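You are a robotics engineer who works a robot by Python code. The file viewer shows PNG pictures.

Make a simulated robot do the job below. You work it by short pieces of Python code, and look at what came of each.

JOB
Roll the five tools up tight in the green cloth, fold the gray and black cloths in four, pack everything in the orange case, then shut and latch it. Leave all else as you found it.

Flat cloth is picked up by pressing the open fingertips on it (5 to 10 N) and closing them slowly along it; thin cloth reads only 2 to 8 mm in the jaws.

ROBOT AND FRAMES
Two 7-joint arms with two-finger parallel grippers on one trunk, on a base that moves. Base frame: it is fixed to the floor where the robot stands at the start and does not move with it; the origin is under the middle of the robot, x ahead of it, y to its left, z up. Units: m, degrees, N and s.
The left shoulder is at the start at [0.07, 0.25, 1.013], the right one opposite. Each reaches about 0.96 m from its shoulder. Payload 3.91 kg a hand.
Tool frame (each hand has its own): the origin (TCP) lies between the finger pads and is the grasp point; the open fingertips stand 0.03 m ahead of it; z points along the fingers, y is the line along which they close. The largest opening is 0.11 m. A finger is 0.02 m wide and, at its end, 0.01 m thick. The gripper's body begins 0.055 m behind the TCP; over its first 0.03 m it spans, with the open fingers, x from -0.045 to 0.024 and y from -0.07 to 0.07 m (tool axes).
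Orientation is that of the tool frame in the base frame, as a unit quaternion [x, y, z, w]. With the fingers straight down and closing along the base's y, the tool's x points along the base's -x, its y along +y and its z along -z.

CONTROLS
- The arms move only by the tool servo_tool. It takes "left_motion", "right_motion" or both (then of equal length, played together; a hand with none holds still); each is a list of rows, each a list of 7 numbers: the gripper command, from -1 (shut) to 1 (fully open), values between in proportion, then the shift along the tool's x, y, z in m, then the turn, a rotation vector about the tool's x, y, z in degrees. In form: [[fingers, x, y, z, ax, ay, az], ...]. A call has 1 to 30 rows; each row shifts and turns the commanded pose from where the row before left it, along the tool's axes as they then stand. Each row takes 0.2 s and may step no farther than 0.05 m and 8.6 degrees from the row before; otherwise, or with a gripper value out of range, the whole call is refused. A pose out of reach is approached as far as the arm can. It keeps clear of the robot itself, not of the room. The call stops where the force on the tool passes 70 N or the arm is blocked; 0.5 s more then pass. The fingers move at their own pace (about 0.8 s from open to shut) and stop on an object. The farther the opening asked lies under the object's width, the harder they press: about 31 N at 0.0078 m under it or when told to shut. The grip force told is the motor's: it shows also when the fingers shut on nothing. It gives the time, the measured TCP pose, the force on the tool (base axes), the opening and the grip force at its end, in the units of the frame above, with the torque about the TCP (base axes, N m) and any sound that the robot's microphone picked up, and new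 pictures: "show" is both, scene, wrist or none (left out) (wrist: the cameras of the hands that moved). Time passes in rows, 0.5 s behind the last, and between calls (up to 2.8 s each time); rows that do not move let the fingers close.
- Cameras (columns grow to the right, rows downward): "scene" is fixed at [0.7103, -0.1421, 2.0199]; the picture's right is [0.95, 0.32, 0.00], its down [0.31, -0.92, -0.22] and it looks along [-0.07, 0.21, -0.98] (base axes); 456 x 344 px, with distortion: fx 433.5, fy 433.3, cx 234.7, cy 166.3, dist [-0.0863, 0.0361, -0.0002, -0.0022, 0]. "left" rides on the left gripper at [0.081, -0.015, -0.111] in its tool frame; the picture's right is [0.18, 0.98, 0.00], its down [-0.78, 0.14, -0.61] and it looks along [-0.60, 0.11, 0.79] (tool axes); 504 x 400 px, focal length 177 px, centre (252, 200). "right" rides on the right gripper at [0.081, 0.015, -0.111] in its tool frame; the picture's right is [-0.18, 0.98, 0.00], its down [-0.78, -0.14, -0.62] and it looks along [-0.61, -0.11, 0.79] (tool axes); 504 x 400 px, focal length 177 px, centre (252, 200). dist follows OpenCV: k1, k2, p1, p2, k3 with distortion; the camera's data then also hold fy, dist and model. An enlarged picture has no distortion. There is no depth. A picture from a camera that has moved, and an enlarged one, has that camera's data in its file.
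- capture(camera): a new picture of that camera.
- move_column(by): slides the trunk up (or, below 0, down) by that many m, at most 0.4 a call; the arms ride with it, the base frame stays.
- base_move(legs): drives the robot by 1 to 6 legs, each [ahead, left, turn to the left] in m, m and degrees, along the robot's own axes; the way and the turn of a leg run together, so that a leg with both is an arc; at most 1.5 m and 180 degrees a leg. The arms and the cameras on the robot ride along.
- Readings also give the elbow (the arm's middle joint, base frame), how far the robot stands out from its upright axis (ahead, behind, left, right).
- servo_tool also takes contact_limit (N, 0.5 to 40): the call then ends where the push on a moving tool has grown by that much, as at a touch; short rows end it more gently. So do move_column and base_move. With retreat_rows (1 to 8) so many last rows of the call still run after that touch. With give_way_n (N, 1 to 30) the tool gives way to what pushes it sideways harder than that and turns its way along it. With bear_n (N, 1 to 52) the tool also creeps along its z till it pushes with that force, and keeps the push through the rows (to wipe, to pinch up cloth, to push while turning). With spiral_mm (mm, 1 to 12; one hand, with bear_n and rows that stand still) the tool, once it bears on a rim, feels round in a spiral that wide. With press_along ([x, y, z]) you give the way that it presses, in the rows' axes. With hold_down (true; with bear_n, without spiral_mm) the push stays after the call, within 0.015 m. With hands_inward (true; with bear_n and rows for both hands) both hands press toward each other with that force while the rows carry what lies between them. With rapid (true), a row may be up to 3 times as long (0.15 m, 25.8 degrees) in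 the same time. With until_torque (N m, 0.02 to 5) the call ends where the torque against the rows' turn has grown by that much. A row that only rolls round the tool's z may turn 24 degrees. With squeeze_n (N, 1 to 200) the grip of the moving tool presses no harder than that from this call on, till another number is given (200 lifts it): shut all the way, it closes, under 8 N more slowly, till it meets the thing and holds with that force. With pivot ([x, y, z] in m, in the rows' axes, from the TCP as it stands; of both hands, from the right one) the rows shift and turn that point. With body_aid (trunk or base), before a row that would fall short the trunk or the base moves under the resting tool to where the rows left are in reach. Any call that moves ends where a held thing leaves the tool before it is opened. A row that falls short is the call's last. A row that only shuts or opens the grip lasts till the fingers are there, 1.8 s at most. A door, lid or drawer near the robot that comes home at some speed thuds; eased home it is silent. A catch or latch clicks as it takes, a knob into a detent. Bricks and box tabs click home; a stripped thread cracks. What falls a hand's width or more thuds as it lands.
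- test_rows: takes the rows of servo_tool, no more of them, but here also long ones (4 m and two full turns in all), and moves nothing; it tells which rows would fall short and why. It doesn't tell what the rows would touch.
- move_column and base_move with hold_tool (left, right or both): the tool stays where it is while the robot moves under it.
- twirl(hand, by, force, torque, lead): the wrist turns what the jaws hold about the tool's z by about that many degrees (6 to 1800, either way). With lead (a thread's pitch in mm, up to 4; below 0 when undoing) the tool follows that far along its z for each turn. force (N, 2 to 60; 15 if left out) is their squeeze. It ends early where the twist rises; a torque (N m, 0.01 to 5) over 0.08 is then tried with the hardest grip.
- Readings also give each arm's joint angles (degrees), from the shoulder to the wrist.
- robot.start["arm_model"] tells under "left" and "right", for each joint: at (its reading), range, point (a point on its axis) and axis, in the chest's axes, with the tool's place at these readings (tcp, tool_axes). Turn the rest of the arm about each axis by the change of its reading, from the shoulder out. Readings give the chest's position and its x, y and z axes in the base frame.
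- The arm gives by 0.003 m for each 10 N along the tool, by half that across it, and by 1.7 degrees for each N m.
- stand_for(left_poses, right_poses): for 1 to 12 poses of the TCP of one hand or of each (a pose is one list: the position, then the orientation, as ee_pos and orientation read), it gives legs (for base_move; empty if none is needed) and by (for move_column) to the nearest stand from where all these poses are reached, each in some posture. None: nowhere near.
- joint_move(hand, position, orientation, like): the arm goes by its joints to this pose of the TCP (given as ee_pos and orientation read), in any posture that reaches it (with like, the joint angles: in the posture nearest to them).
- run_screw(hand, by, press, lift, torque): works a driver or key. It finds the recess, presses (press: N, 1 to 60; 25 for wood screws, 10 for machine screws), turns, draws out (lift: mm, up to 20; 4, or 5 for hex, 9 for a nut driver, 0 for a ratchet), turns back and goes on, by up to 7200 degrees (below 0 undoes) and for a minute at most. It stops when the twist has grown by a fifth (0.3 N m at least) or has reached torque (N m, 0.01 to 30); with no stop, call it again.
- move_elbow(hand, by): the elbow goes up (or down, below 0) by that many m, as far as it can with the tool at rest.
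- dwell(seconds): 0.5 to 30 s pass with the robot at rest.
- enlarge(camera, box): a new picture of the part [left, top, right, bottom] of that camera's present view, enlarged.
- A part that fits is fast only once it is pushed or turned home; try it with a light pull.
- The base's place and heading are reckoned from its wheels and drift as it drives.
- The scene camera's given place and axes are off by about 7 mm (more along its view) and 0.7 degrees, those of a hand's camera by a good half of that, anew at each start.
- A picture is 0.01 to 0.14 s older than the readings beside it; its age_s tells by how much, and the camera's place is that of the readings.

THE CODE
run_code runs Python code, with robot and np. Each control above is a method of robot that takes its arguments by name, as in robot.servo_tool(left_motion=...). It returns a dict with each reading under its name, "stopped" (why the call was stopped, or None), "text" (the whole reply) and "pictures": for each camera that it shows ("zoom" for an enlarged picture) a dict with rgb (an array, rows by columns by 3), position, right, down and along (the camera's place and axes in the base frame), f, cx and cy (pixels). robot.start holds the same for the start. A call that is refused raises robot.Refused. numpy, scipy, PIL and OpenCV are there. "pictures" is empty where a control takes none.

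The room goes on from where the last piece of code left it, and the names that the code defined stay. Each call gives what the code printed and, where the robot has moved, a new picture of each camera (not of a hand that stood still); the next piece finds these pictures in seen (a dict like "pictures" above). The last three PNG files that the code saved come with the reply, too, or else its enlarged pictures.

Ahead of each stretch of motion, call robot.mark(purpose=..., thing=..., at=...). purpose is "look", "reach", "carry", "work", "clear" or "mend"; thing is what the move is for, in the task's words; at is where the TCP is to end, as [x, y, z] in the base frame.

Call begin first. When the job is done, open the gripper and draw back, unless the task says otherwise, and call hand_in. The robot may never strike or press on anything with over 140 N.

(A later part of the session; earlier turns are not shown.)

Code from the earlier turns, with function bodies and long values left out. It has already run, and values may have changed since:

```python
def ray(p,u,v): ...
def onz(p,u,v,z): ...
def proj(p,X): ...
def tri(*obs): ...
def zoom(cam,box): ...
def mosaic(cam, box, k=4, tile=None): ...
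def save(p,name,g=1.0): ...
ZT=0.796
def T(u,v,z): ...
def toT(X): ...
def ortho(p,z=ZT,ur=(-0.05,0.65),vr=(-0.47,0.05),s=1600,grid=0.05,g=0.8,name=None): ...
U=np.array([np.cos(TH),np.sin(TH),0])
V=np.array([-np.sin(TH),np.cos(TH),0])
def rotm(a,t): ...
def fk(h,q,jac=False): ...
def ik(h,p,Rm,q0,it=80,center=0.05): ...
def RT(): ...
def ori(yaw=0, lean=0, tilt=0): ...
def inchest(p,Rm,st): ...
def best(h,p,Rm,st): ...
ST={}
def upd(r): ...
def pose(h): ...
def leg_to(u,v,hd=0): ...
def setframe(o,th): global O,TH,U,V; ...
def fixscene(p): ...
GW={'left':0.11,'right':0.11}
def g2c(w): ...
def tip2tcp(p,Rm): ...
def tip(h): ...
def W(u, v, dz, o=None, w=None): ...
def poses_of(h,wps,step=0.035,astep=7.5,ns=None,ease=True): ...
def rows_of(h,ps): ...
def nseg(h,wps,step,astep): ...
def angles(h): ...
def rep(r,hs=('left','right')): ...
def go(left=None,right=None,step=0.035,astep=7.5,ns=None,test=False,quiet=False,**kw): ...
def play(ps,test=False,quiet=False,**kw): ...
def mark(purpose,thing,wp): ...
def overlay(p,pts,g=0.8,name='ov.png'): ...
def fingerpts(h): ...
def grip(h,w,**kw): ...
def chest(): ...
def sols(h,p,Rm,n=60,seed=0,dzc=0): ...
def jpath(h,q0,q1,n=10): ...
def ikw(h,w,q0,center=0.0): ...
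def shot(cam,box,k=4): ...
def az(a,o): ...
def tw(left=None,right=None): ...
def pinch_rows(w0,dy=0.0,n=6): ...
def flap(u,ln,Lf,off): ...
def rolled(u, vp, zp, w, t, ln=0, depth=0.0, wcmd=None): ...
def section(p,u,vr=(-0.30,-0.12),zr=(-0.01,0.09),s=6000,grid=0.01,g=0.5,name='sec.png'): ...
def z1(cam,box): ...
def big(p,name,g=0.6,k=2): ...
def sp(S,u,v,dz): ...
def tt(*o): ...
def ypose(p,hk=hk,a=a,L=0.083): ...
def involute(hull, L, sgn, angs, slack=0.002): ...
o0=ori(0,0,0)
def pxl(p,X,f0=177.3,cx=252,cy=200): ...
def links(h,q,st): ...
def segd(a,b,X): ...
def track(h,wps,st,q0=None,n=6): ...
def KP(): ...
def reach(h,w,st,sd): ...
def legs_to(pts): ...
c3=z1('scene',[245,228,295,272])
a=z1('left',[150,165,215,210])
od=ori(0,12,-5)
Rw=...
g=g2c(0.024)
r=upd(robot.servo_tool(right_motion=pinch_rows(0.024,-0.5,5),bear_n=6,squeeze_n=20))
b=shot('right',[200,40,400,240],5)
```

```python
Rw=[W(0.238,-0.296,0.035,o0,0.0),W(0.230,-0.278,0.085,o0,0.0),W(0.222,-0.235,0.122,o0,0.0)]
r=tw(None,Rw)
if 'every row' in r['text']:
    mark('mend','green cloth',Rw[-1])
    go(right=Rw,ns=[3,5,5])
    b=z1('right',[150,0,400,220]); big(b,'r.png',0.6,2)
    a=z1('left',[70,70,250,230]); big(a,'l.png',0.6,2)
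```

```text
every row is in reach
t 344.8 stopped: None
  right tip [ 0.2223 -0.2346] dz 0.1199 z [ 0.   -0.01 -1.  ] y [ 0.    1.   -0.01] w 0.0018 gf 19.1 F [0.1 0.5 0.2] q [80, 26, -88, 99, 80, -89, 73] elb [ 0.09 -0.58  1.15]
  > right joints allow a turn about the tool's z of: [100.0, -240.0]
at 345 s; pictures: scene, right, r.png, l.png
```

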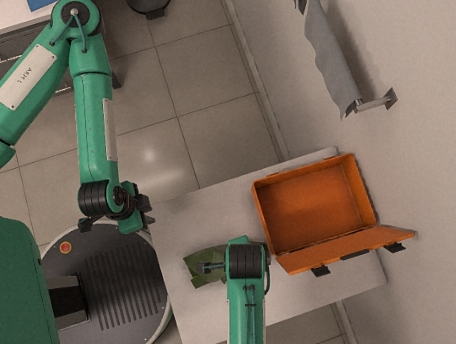

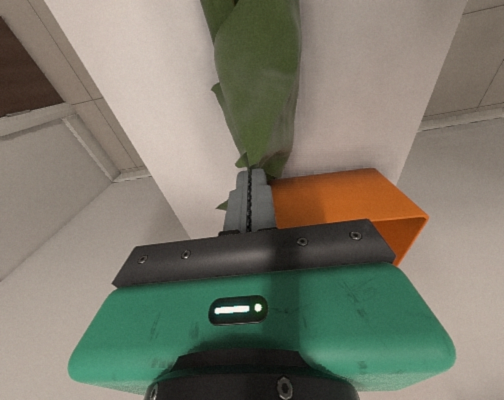

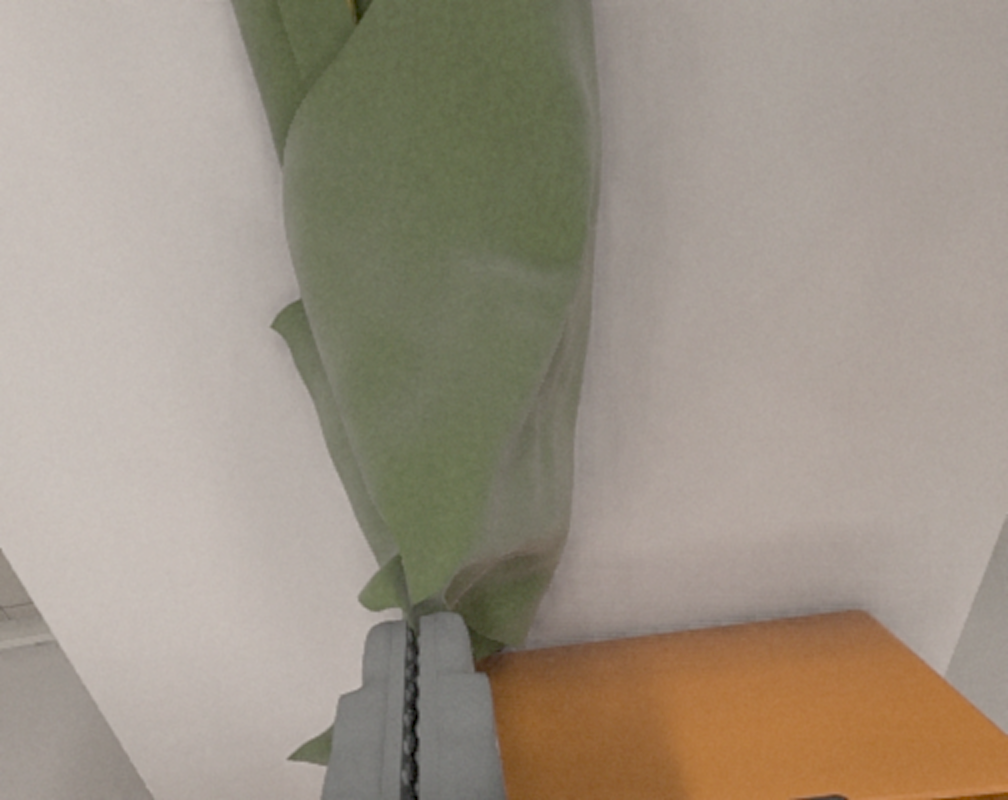

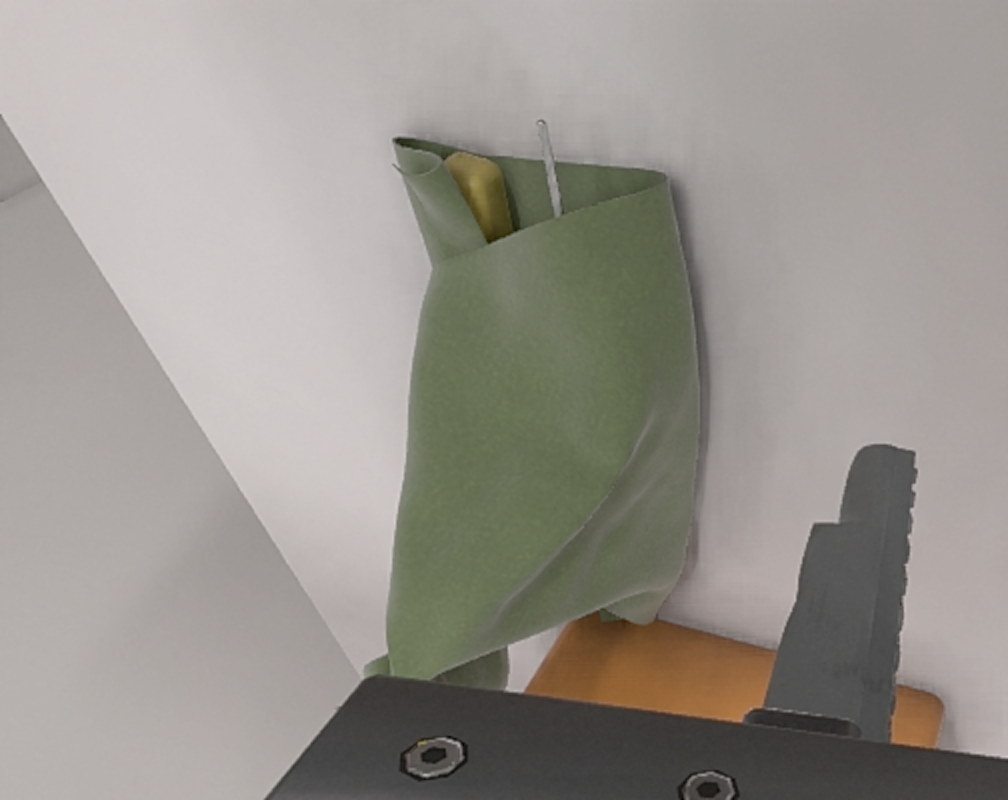

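```python
Rw=[W(0.218,-0.18,0.138,ori(0,0,-5),0.0),W(0.218,-0.125,0.128,ori(0,0,-12),0.0),W(0.222,-0.075,0.095,ori(0,0,-20),0.0),W(0.228,-0.045,0.05,ori(0,0,-25),0.0)]
r=tw(None,Rw)
if 'every row' in r['text']:
    mark('mend','green cloth',Rw[-1])
    go(right=Rw,ns=[3,3,3,3])
    b=z1('right',[60,0,360,240]); big(b,'r.png',0.6,2)
    a=z1('left',[70,70,290,240]); big(a,'l.png',0.6,2)
```

```text
every row is in reach
t 347.9 stopped: None
  right tip [ 0.2271 -0.0451] dz 0.0495 z [ 0.   -0.42 -0.91] y [-0.    0.91 -0.42] w 0.0018 gf 19.1 F [0.1 0.1 0.2] q [78, -16, -101, 55, 77, -101, 73] elb [ 0.1  -0.29  1.13]
  > right joints allow a turn about the tool's z of: [100.0, -240.0]
at 348 s; pictures: scene, right, r.png, l.png
```

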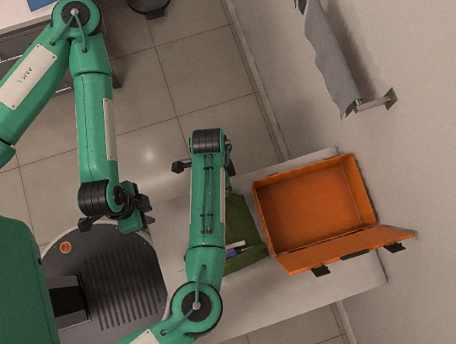

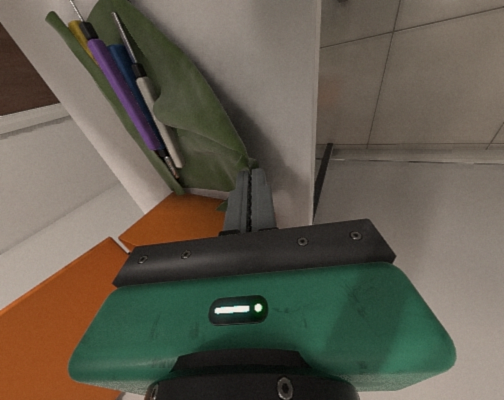

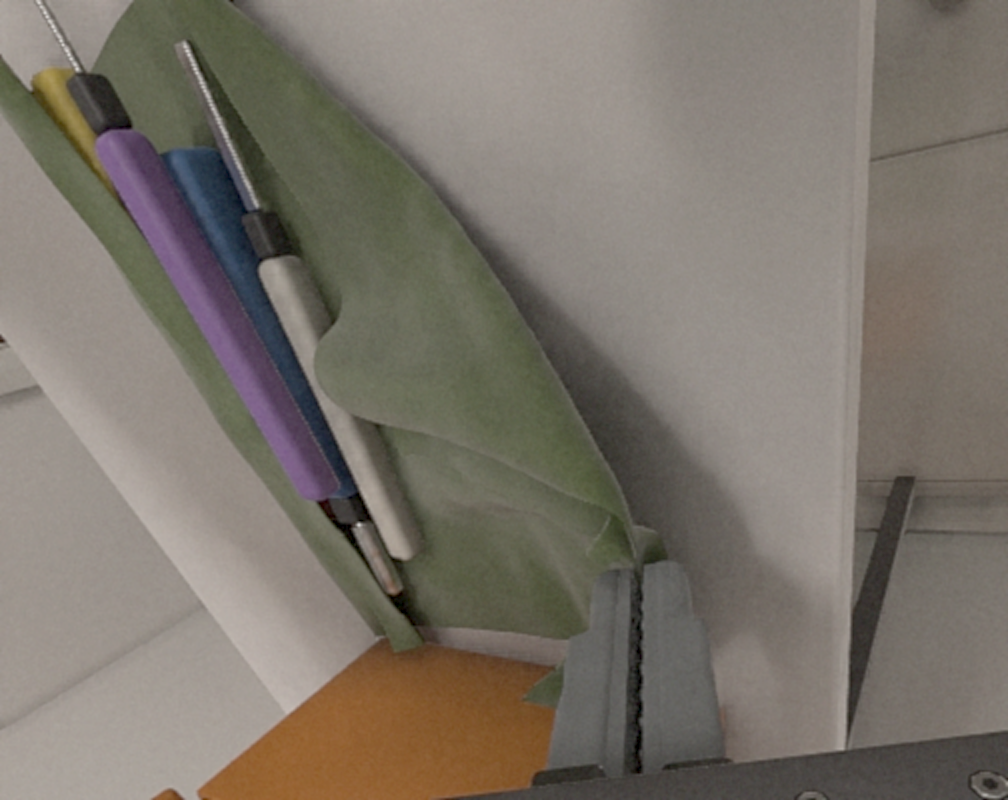

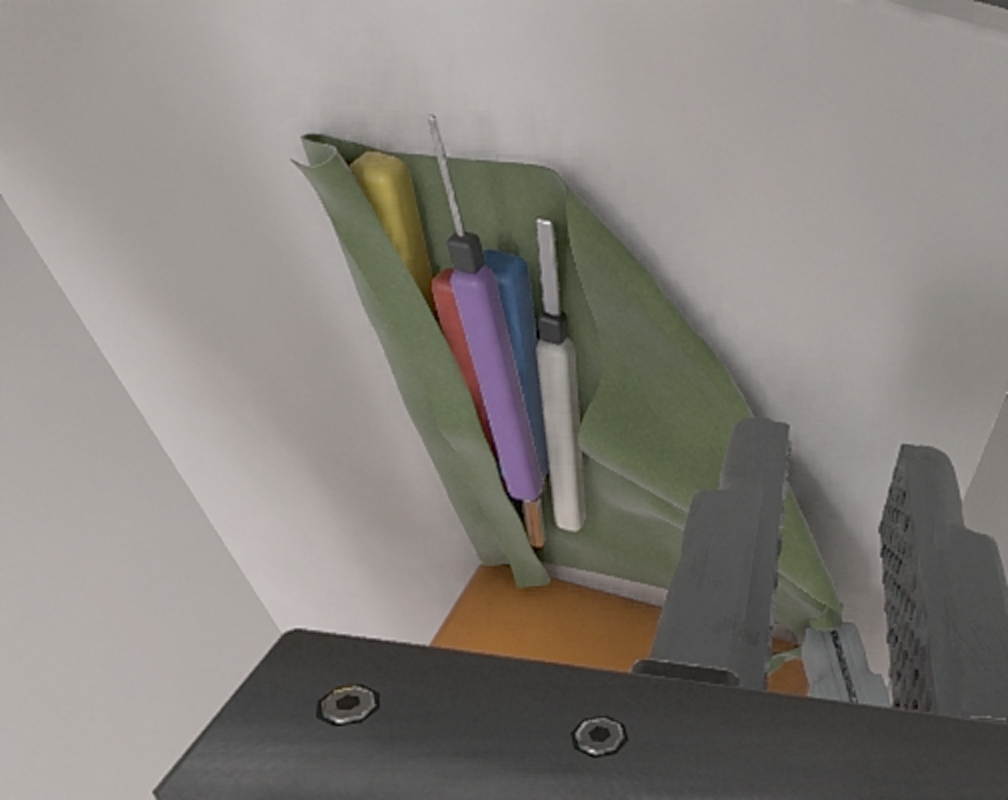

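```python
ot=ori(0,0,-25)
Rw=[W(0.236,-0.032,0.013,ot,0.0),W(0.236,-0.032,0.013,ot,0.014),W(0.236,-0.032,0.013,ot,0.014),W(0.236,-0.008,0.022,ot,0.018),W(0.225,-0.03,0.06,ori(0,0,-12),0.024),W(0.2,-0.12,0.085,ori(0,0,0),0.026)]
r=tw(None,Rw)
if 'every row' in r['text']:
    mark('mend','green cloth',Rw[-1])
    go(right=Rw,ns=[3,1,2,2,2,4])
    b=shot('right',[90,0,400,240],4); save(b,'r.png',0.6)
    a=shot('left',[100,80,290,230],6); save(a,'l.png',0.6)
    ortho(b,z=ZT+0.004,ur=(0.03,0.32),vr=(-0.28,0.0),s=3500,grid=0.01,g=0.55,name='o.png')
```

```text
right hand would fall short: row 4 (row 4: joint 2 at its end (1 is at the shoulder); short by 0.015 m and 0.0 degrees; another posture of the arm reaches the last pose; with body_aid the robot looks for a place from which the rows are in reach)
at 348 s; pictures: scene
```

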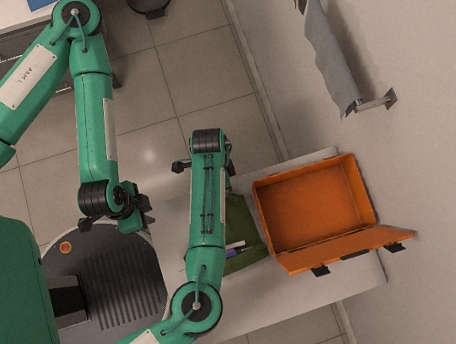

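```python
ot=ori(0,0,-18)
Rw=[W(0.236,-0.032,0.012,ot,0.0),W(0.236,-0.032,0.012,ot,0.014),W(0.236,-0.032,0.012,ot,0.014),W(0.236,-0.008,0.022,ori(0,0,-12),0.018),W(0.225,-0.03,0.06,ori(0,0,-6),0.024),W(0.2,-0.12,0.085,ori(0,0,0),0.026)]
r=tw(None,Rw)
if 'every row' in r['text']:
    mark('mend','green cloth',Rw[-1])
    go(right=Rw,ns=[3,1,2,2,2,4])
    b=shot('right',[90,0,400,240],4); save(b,'r.png',0.6)
    a=shot('left',[100,80,290,230],6); save(a,'l.png',0.6)
    ortho(b,z=ZT+0.004,ur=(0.03,0.32),vr=(-0.28,0.0),s=3500,grid=0.01,g=0.55,name='o.png')
```

```text
every row is in reach
t 351.4 stopped: None
  right tip [ 0.1996 -0.1202] dz 0.0865 z [-0.   -0.01 -1.  ] y [-0.    1.   -0.01] w 0.024 gf 0.1 F [-0.   0.6  0.1] q [78, 11, -91, 91, 78, -87, 80] elb [ 0.11 -0.48  1.13]
  > right joints allow a turn about the tool's z of: [100.0, -250.0]
at 351 s; pictures: scene, right, r.png, l.png, o.png
```

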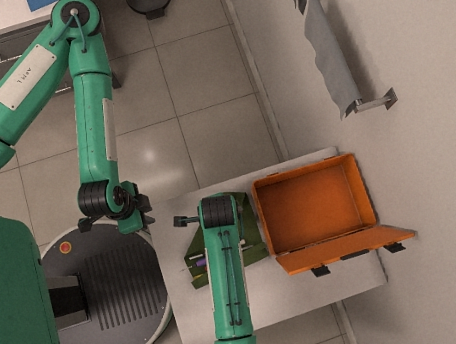

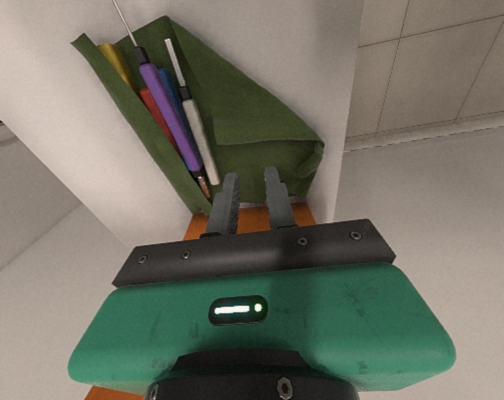

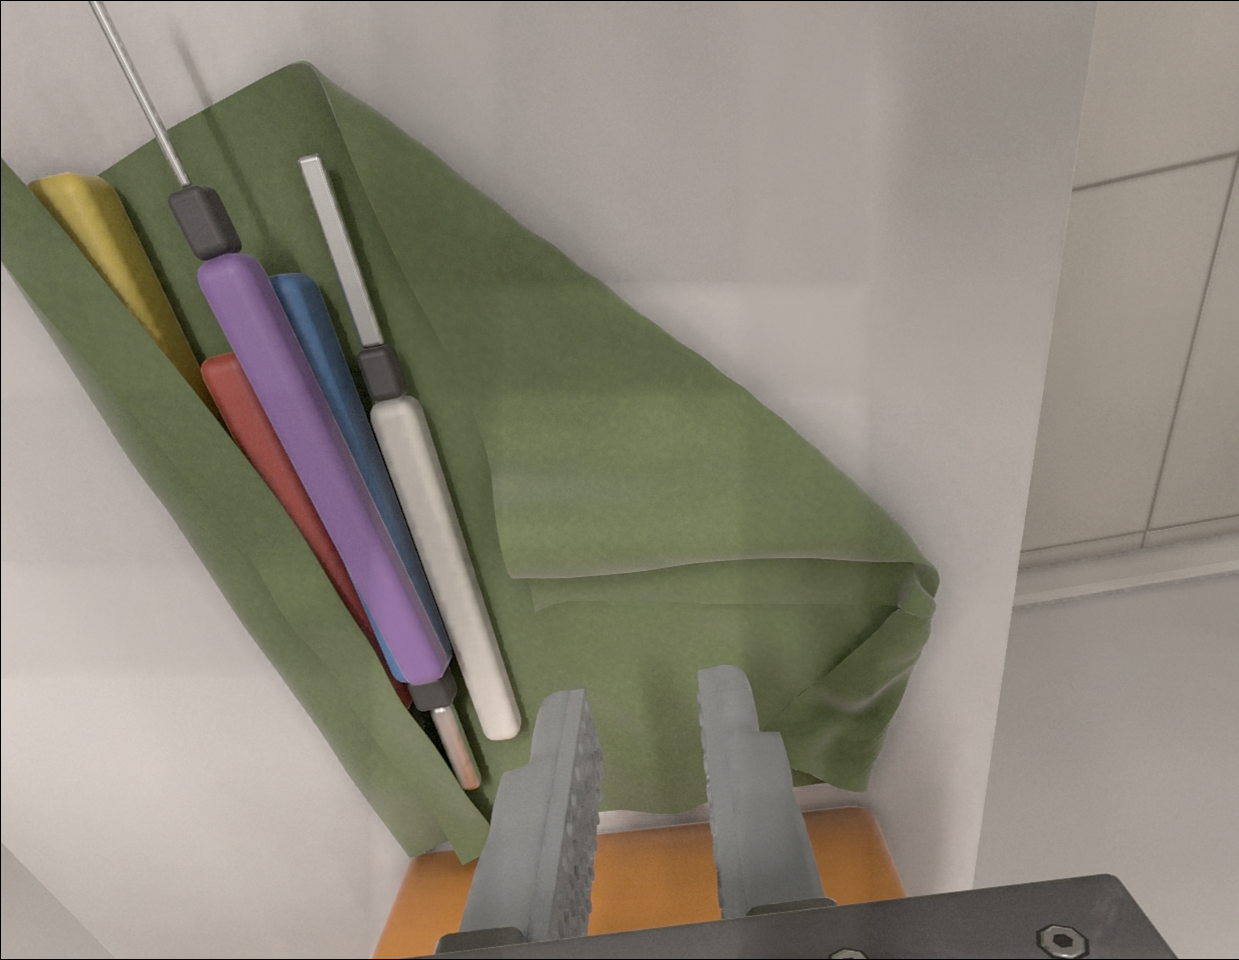

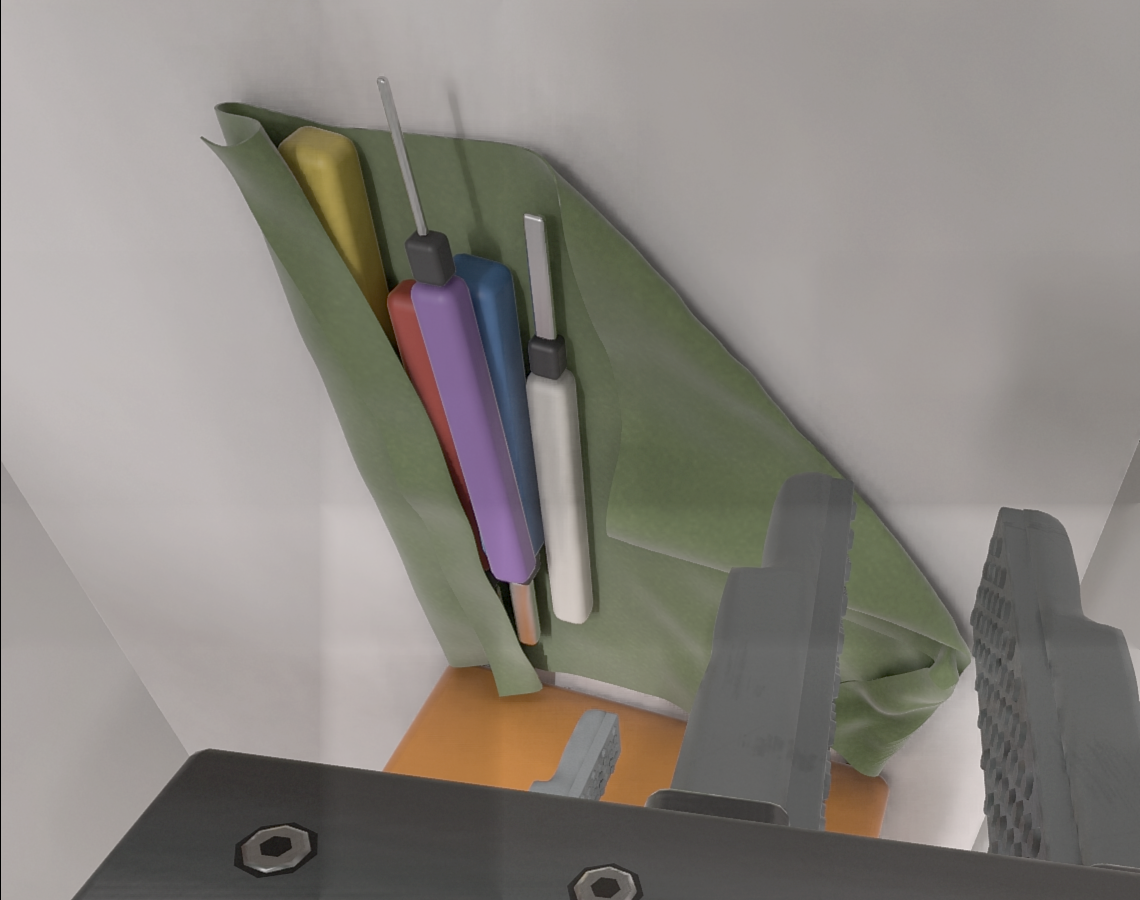

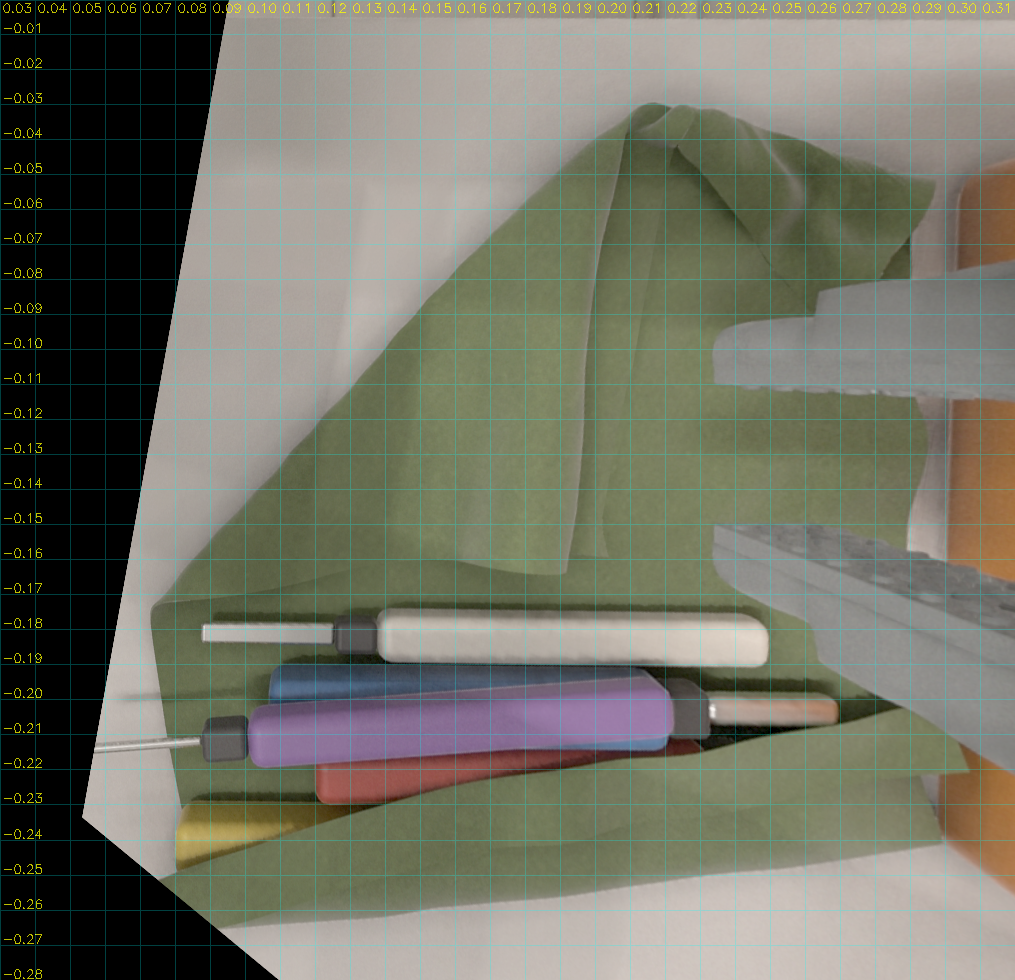

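```python
o9=ori(90,0,0)
Rw=[W(0.19,-0.14,0.05,ori(60,0,0),0.028),W(0.184,-0.147,0.025,o9,0.028),W(0.184,-0.147,0.008,o9,0.028)]
Lw=[W(0.08,0.03,0.15,ori(0,15,-6),0.02),W(0.11,0.10,0.14,ori(0,15,-10),0.02),W(0.125,0.14,0.135,ori(0,15,-12),0.02)]
r=tw(Lw,Rw)
if 'every row' in r['text']:
    mark('mend','green cloth',Rw[-1])
    go(left=Lw,right=Rw,ns=[8,4,3])
    b=z1('right',[170,100,330,230]); big(b,'r0.png',0.6,2)
    g=g2c(0.028)
    r=upd(robot.servo_tool(right_motion=[[g,0,0,0,0,0,0]]*3,bear_n=5))
    r=upd(robot.servo_tool(right_motion=pinch_rows(0.028,-0.8,6),bear_n=5,squeeze_n=20)); GW['right']=0.0; rep(r,['right'])
    b=z1('right',[170,100,330,230]); big(b,'r.png',0.6,2)
```

```text
every row is in reach
t 355.4 stopped: None
  left tip [0.1248 0.1381] dz 0.1355 z [ 0.26 -0.2  -0.95] y [ 0.    0.98 -0.2 ] w 0.0201 gf 0.1 F [-0.7  0.1  0. ] q [88, 78, -101, 131, -106, 62, -122] elb [-0.16  0.46  1.2 ]
  right tip [ 0.1844 -0.146 ] dz 0.0071 z [-0.  0. -1.] y [-1.  0.  0.] w 0.027 gf 0.0 F [ 0.1  0.  -0.1] q [76, 14, -101, 92, 76, -76, -9] elb [ 0.11 -0.5   1.12]
  > left joints allow a turn about the tool's z of: [50.0, -290.0]
  > right joints allow a turn about the tool's z of: [210.0, -160.0]
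t 358.7 stopped: None
  right tip [ 0.1949 -0.1456] dz 0.0018 z [-0. -0. -1.] y [-1.  0.  0.] w 0.0021 gf 18.9 F [-1.6 -0.1  5.3] q [76, 13, -101, 90, 76, -76, -11] elb [ 0.11 -0.5   1.11]
  > right joints allow a turn about the tool's z of: [220.0, -160.0]
at 359 s; pictures: scene, right, left, r0.png, r.png
```

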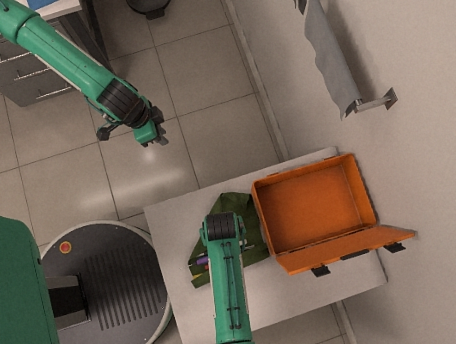

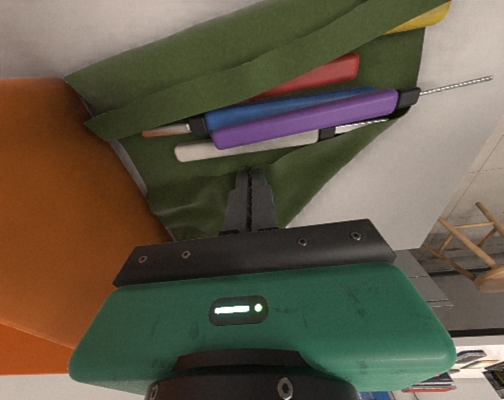

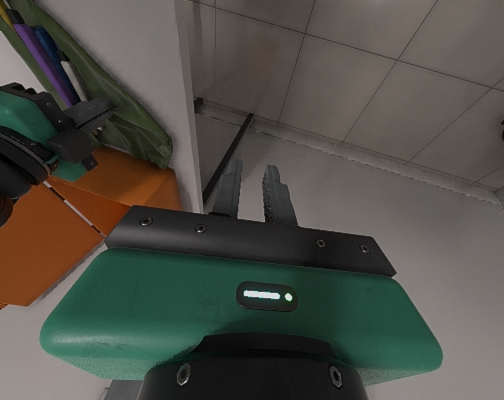

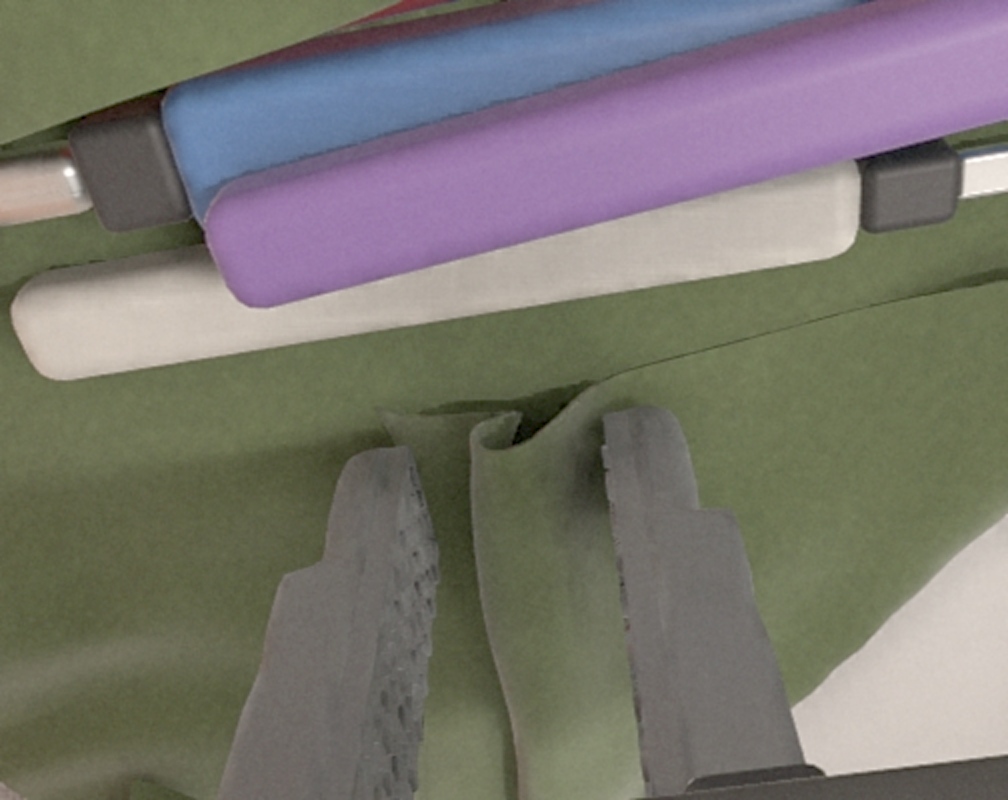

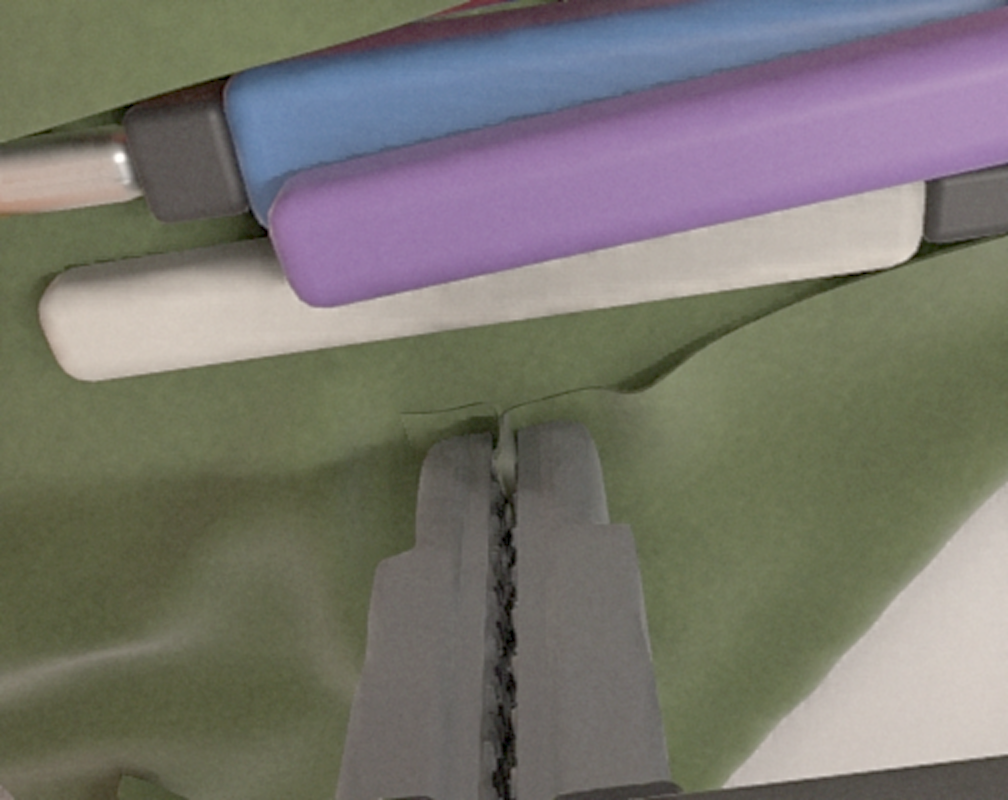

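```python
Rw=[W(0.188,-0.14,0.03,ori(85,0,0),0.0),W(0.16,-0.122,0.06,ori(60,0,0),0.0),W(0.125,-0.095,0.056,ori(30,0,0),0.0),W(0.10,-0.074,0.028,ori(8,0,-6),0.0),W(0.095,-0.067,0.009,ori(0,0,-10),0.0),
    W(0.095,-0.067,0.009,ori(0,0,-10),0.016),W(0.095,-0.064,0.008,ori(0,0,-10),0.018),W(0.092,-0.015,0.008,ori(0,0,-5),0.018),W(0.10,-0.03,0.06,ori(0,0,0),0.026),W(0.15,-0.19,0.085,ori(0,0,0),0.034)]
r=tw(None,Rw)
if 'every row' in r['text']:
    mark('mend','green cloth',Rw[4])
    go(right=Rw[:8],ns=[2,4,4,4,2,1,2,4],quiet=True)
    mark('mend','purple tool',Rw[-1])
    go(right=Rw[8:],ns=[2,5])
    b=shot('right',[130,0,440,240],4); save(b,'r.png',0.6)
    ortho(b,z=ZT+0.004,ur=(0.03,0.32),vr=(-0.28,0.0),s=3500,grid=0.01,g=0.55,name='o.png')
```

```text
every row is in reach
t 366.3 stopped: None
  right tip [ 0.1495 -0.1907] dz 0.0857 z [ 0. -0. -1.] y [-0.  1. -0.] w 0.0351 gf 0.2 F [-0.3  0.5  0.2] q [75, 22, -90, 107, 75, -89, 84] elb [ 0.09 -0.56  1.12]
  > right joints allow a turn about the tool's z of: [90.0, -250.0]
at 366 s; pictures: scene, right, r.png, o.png
```

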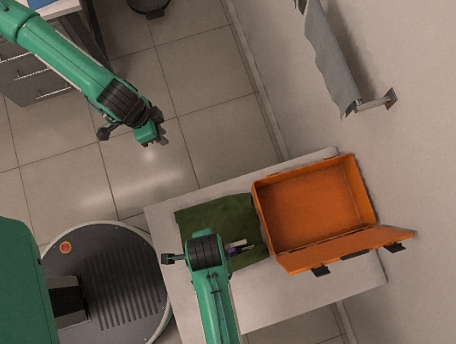

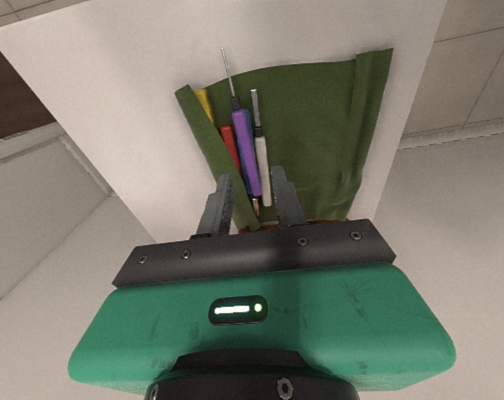

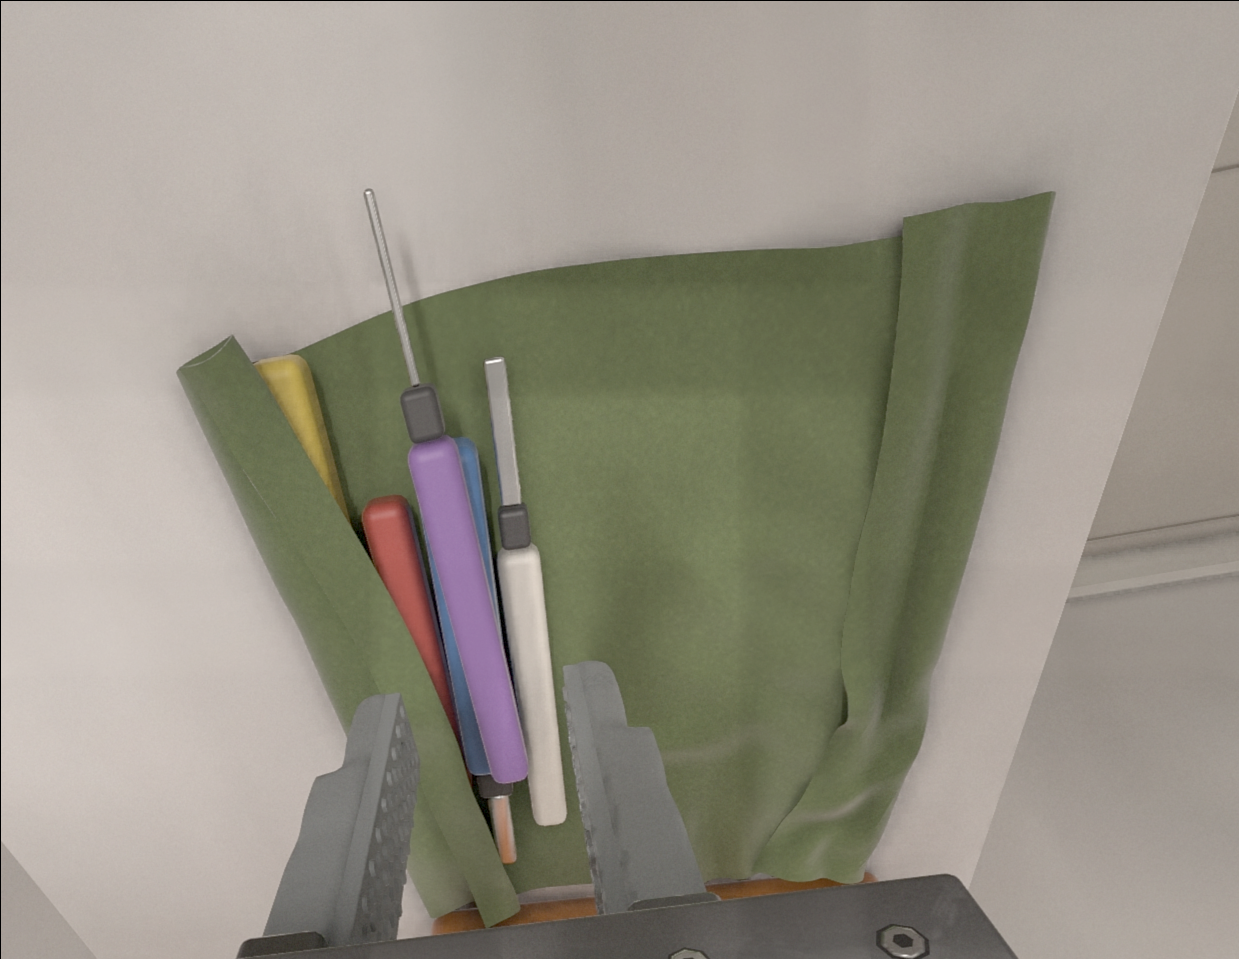

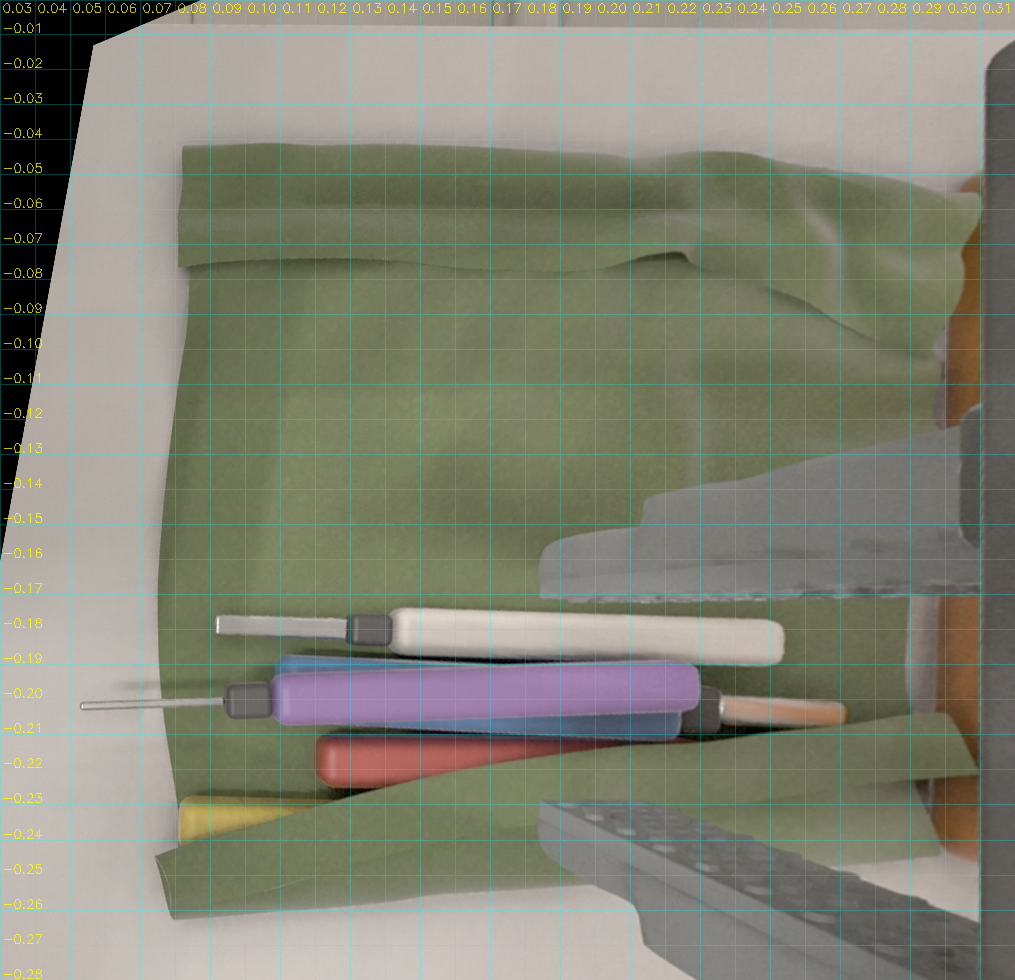

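```python
b_hi=b
Rw=[W(0.152,-0.196,0.045,ori(1,0,0),0.028)]
mark('mend','purple tool',Rw[-1])
go(right=Rw,ns=[3])
b=shot('right',[150,0,330,230],5); save(b,'r.png',0.6)
a=shot('left',[0,0,130,130],6); save(a,'l.png',0.6)
ortho(b,z=ZT+0.018,ur=(0.04,0.30),vr=(-0.27,-0.15),s=4500,grid=0.01,g=0.55,name='o.png'); print(toT(b['position']))
```

```text
t 367.7 stopped: None
  right tip [ 0.1524 -0.1962] dz 0.0444 z [ 0.  0. -1.] y [-0.02  1.    0.  ] w 0.0273 gf 0.1 F [-0.4  0.4  0.4] q [72, 23, -92, 105, 71, -86, 82] elb [ 0.08 -0.56  1.1 ]
  > right joints allow a turn about the tool's z of: [110.0, -250.0]
[ 0.0718 -0.1828  0.9806]
at 368 s; pictures: scene, right, r.png, l.png, o.png
```

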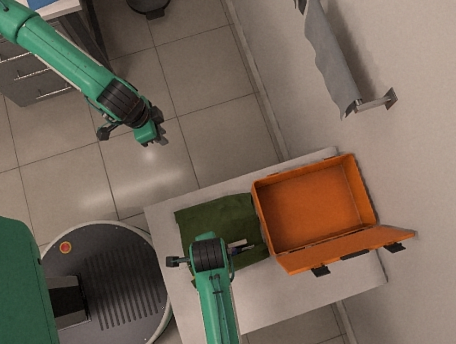

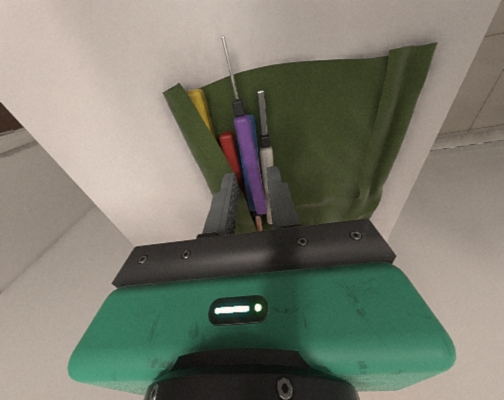

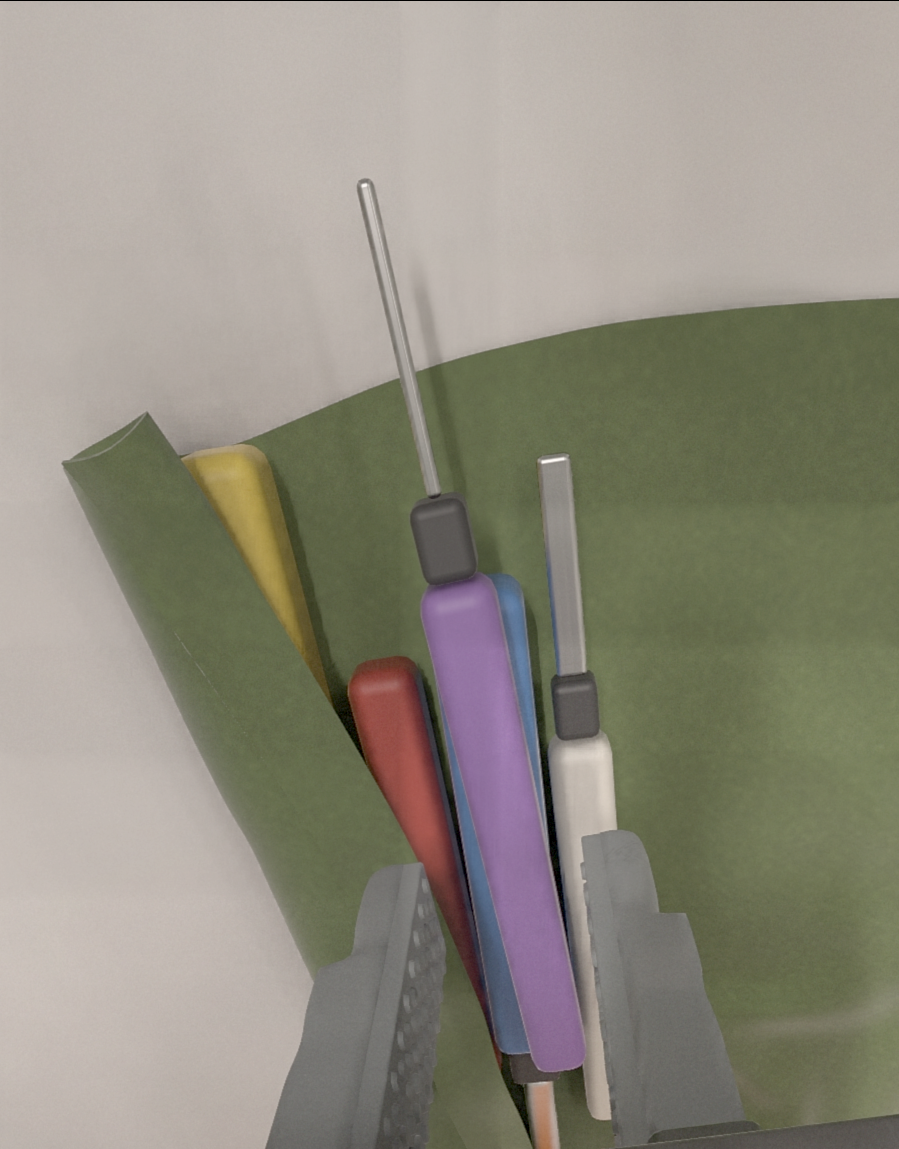

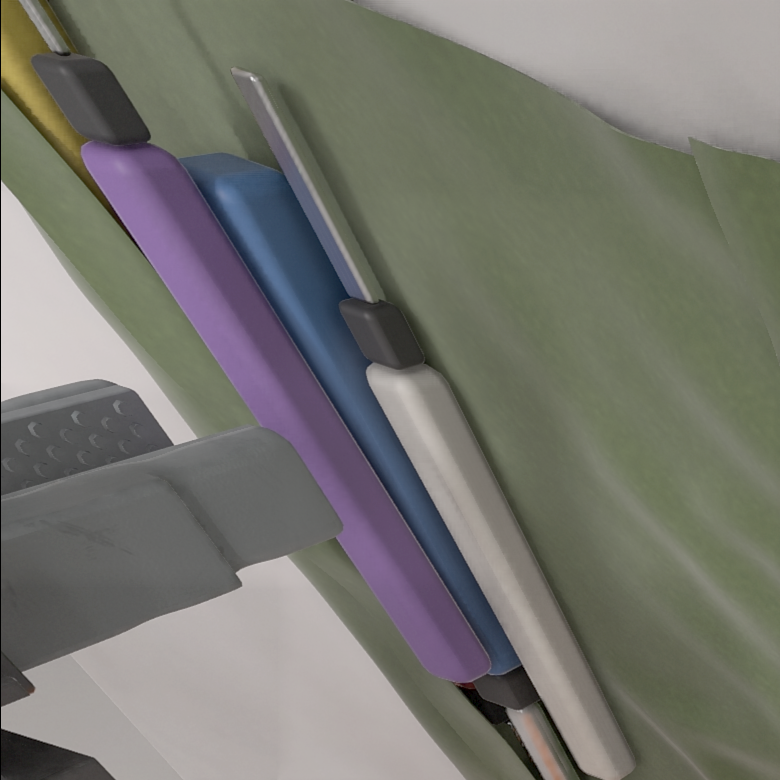

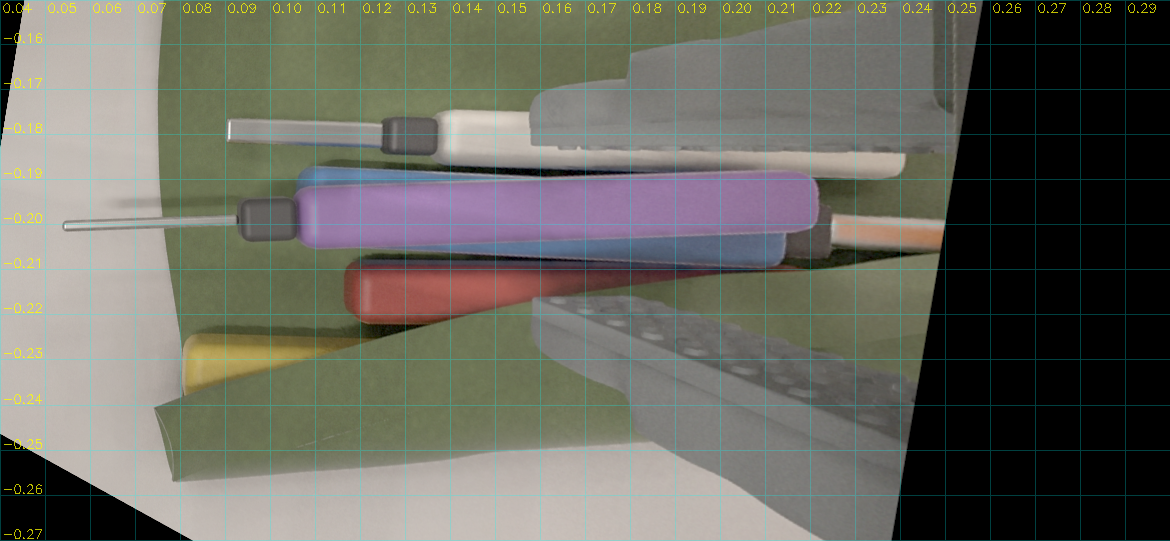

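```python
op=ori(2,0,0)
mark('mend','purple tool',W(0.192,-0.182,0.021,op))
go(right=[W(0.152,-0.196,0.0235,op,0.026)],ns=[2],quiet=True)
grip('right',0.0,squeeze_n=15)
if 0.008<ST['right_gripper_width']<0.018:
    oq=ori(-1.8,0,0)
    go(right=[W(0.153,-0.196,0.031,op,0.0),W(0.192,-0.1815,0.029,oq,0.0),W(0.192,-0.1818,0.0215,oq,0.0)],ns=[1,3,2])
b=shot('right',[150,0,330,230],5); ortho(b,z=ZT+0.018,ur=(0.04,0.30),vr=(-0.27,-0.15),s=4500,grid=0.01,g=0.55,name='o.png'); print(toT(b['position']))
a=z1('left',[0,20,130,130]); big(a,'l.png',0.6,2)
```

```text
t 370.0 stopped: None
  right tip [ 0.1515 -0.1953] dz 0.0234 z [-0.  0. -1.] y [-0.03  1.    0.  ] w 0.0123 gf 11.6 F [-0.4  0.1  0.2] q [70, 22, -93, 104, 70, -84, 80] elb [ 0.08 -0.56  1.08]
  > right joints allow a turn about the tool's z of: [110.0, -250.0]
t 371.7 stopped: None
  right tip [ 0.1924 -0.1818] dz 0.0210 z [-0. -0. -1.] y [ 0.03  1.   -0.  ] w 0.0123 gf 11.4 F [-0.7  0.2 -0.4] q [71, 19, -92, 95, 71, -84, 79] elb [ 0.09 -0.54  1.09]
  > right joints allow a turn about the tool's z of: [120.0, -250.0]
[ 0.1125 -0.1639  0.9572]
at 372 s; pictures: scene, right, o.png, l.png
```

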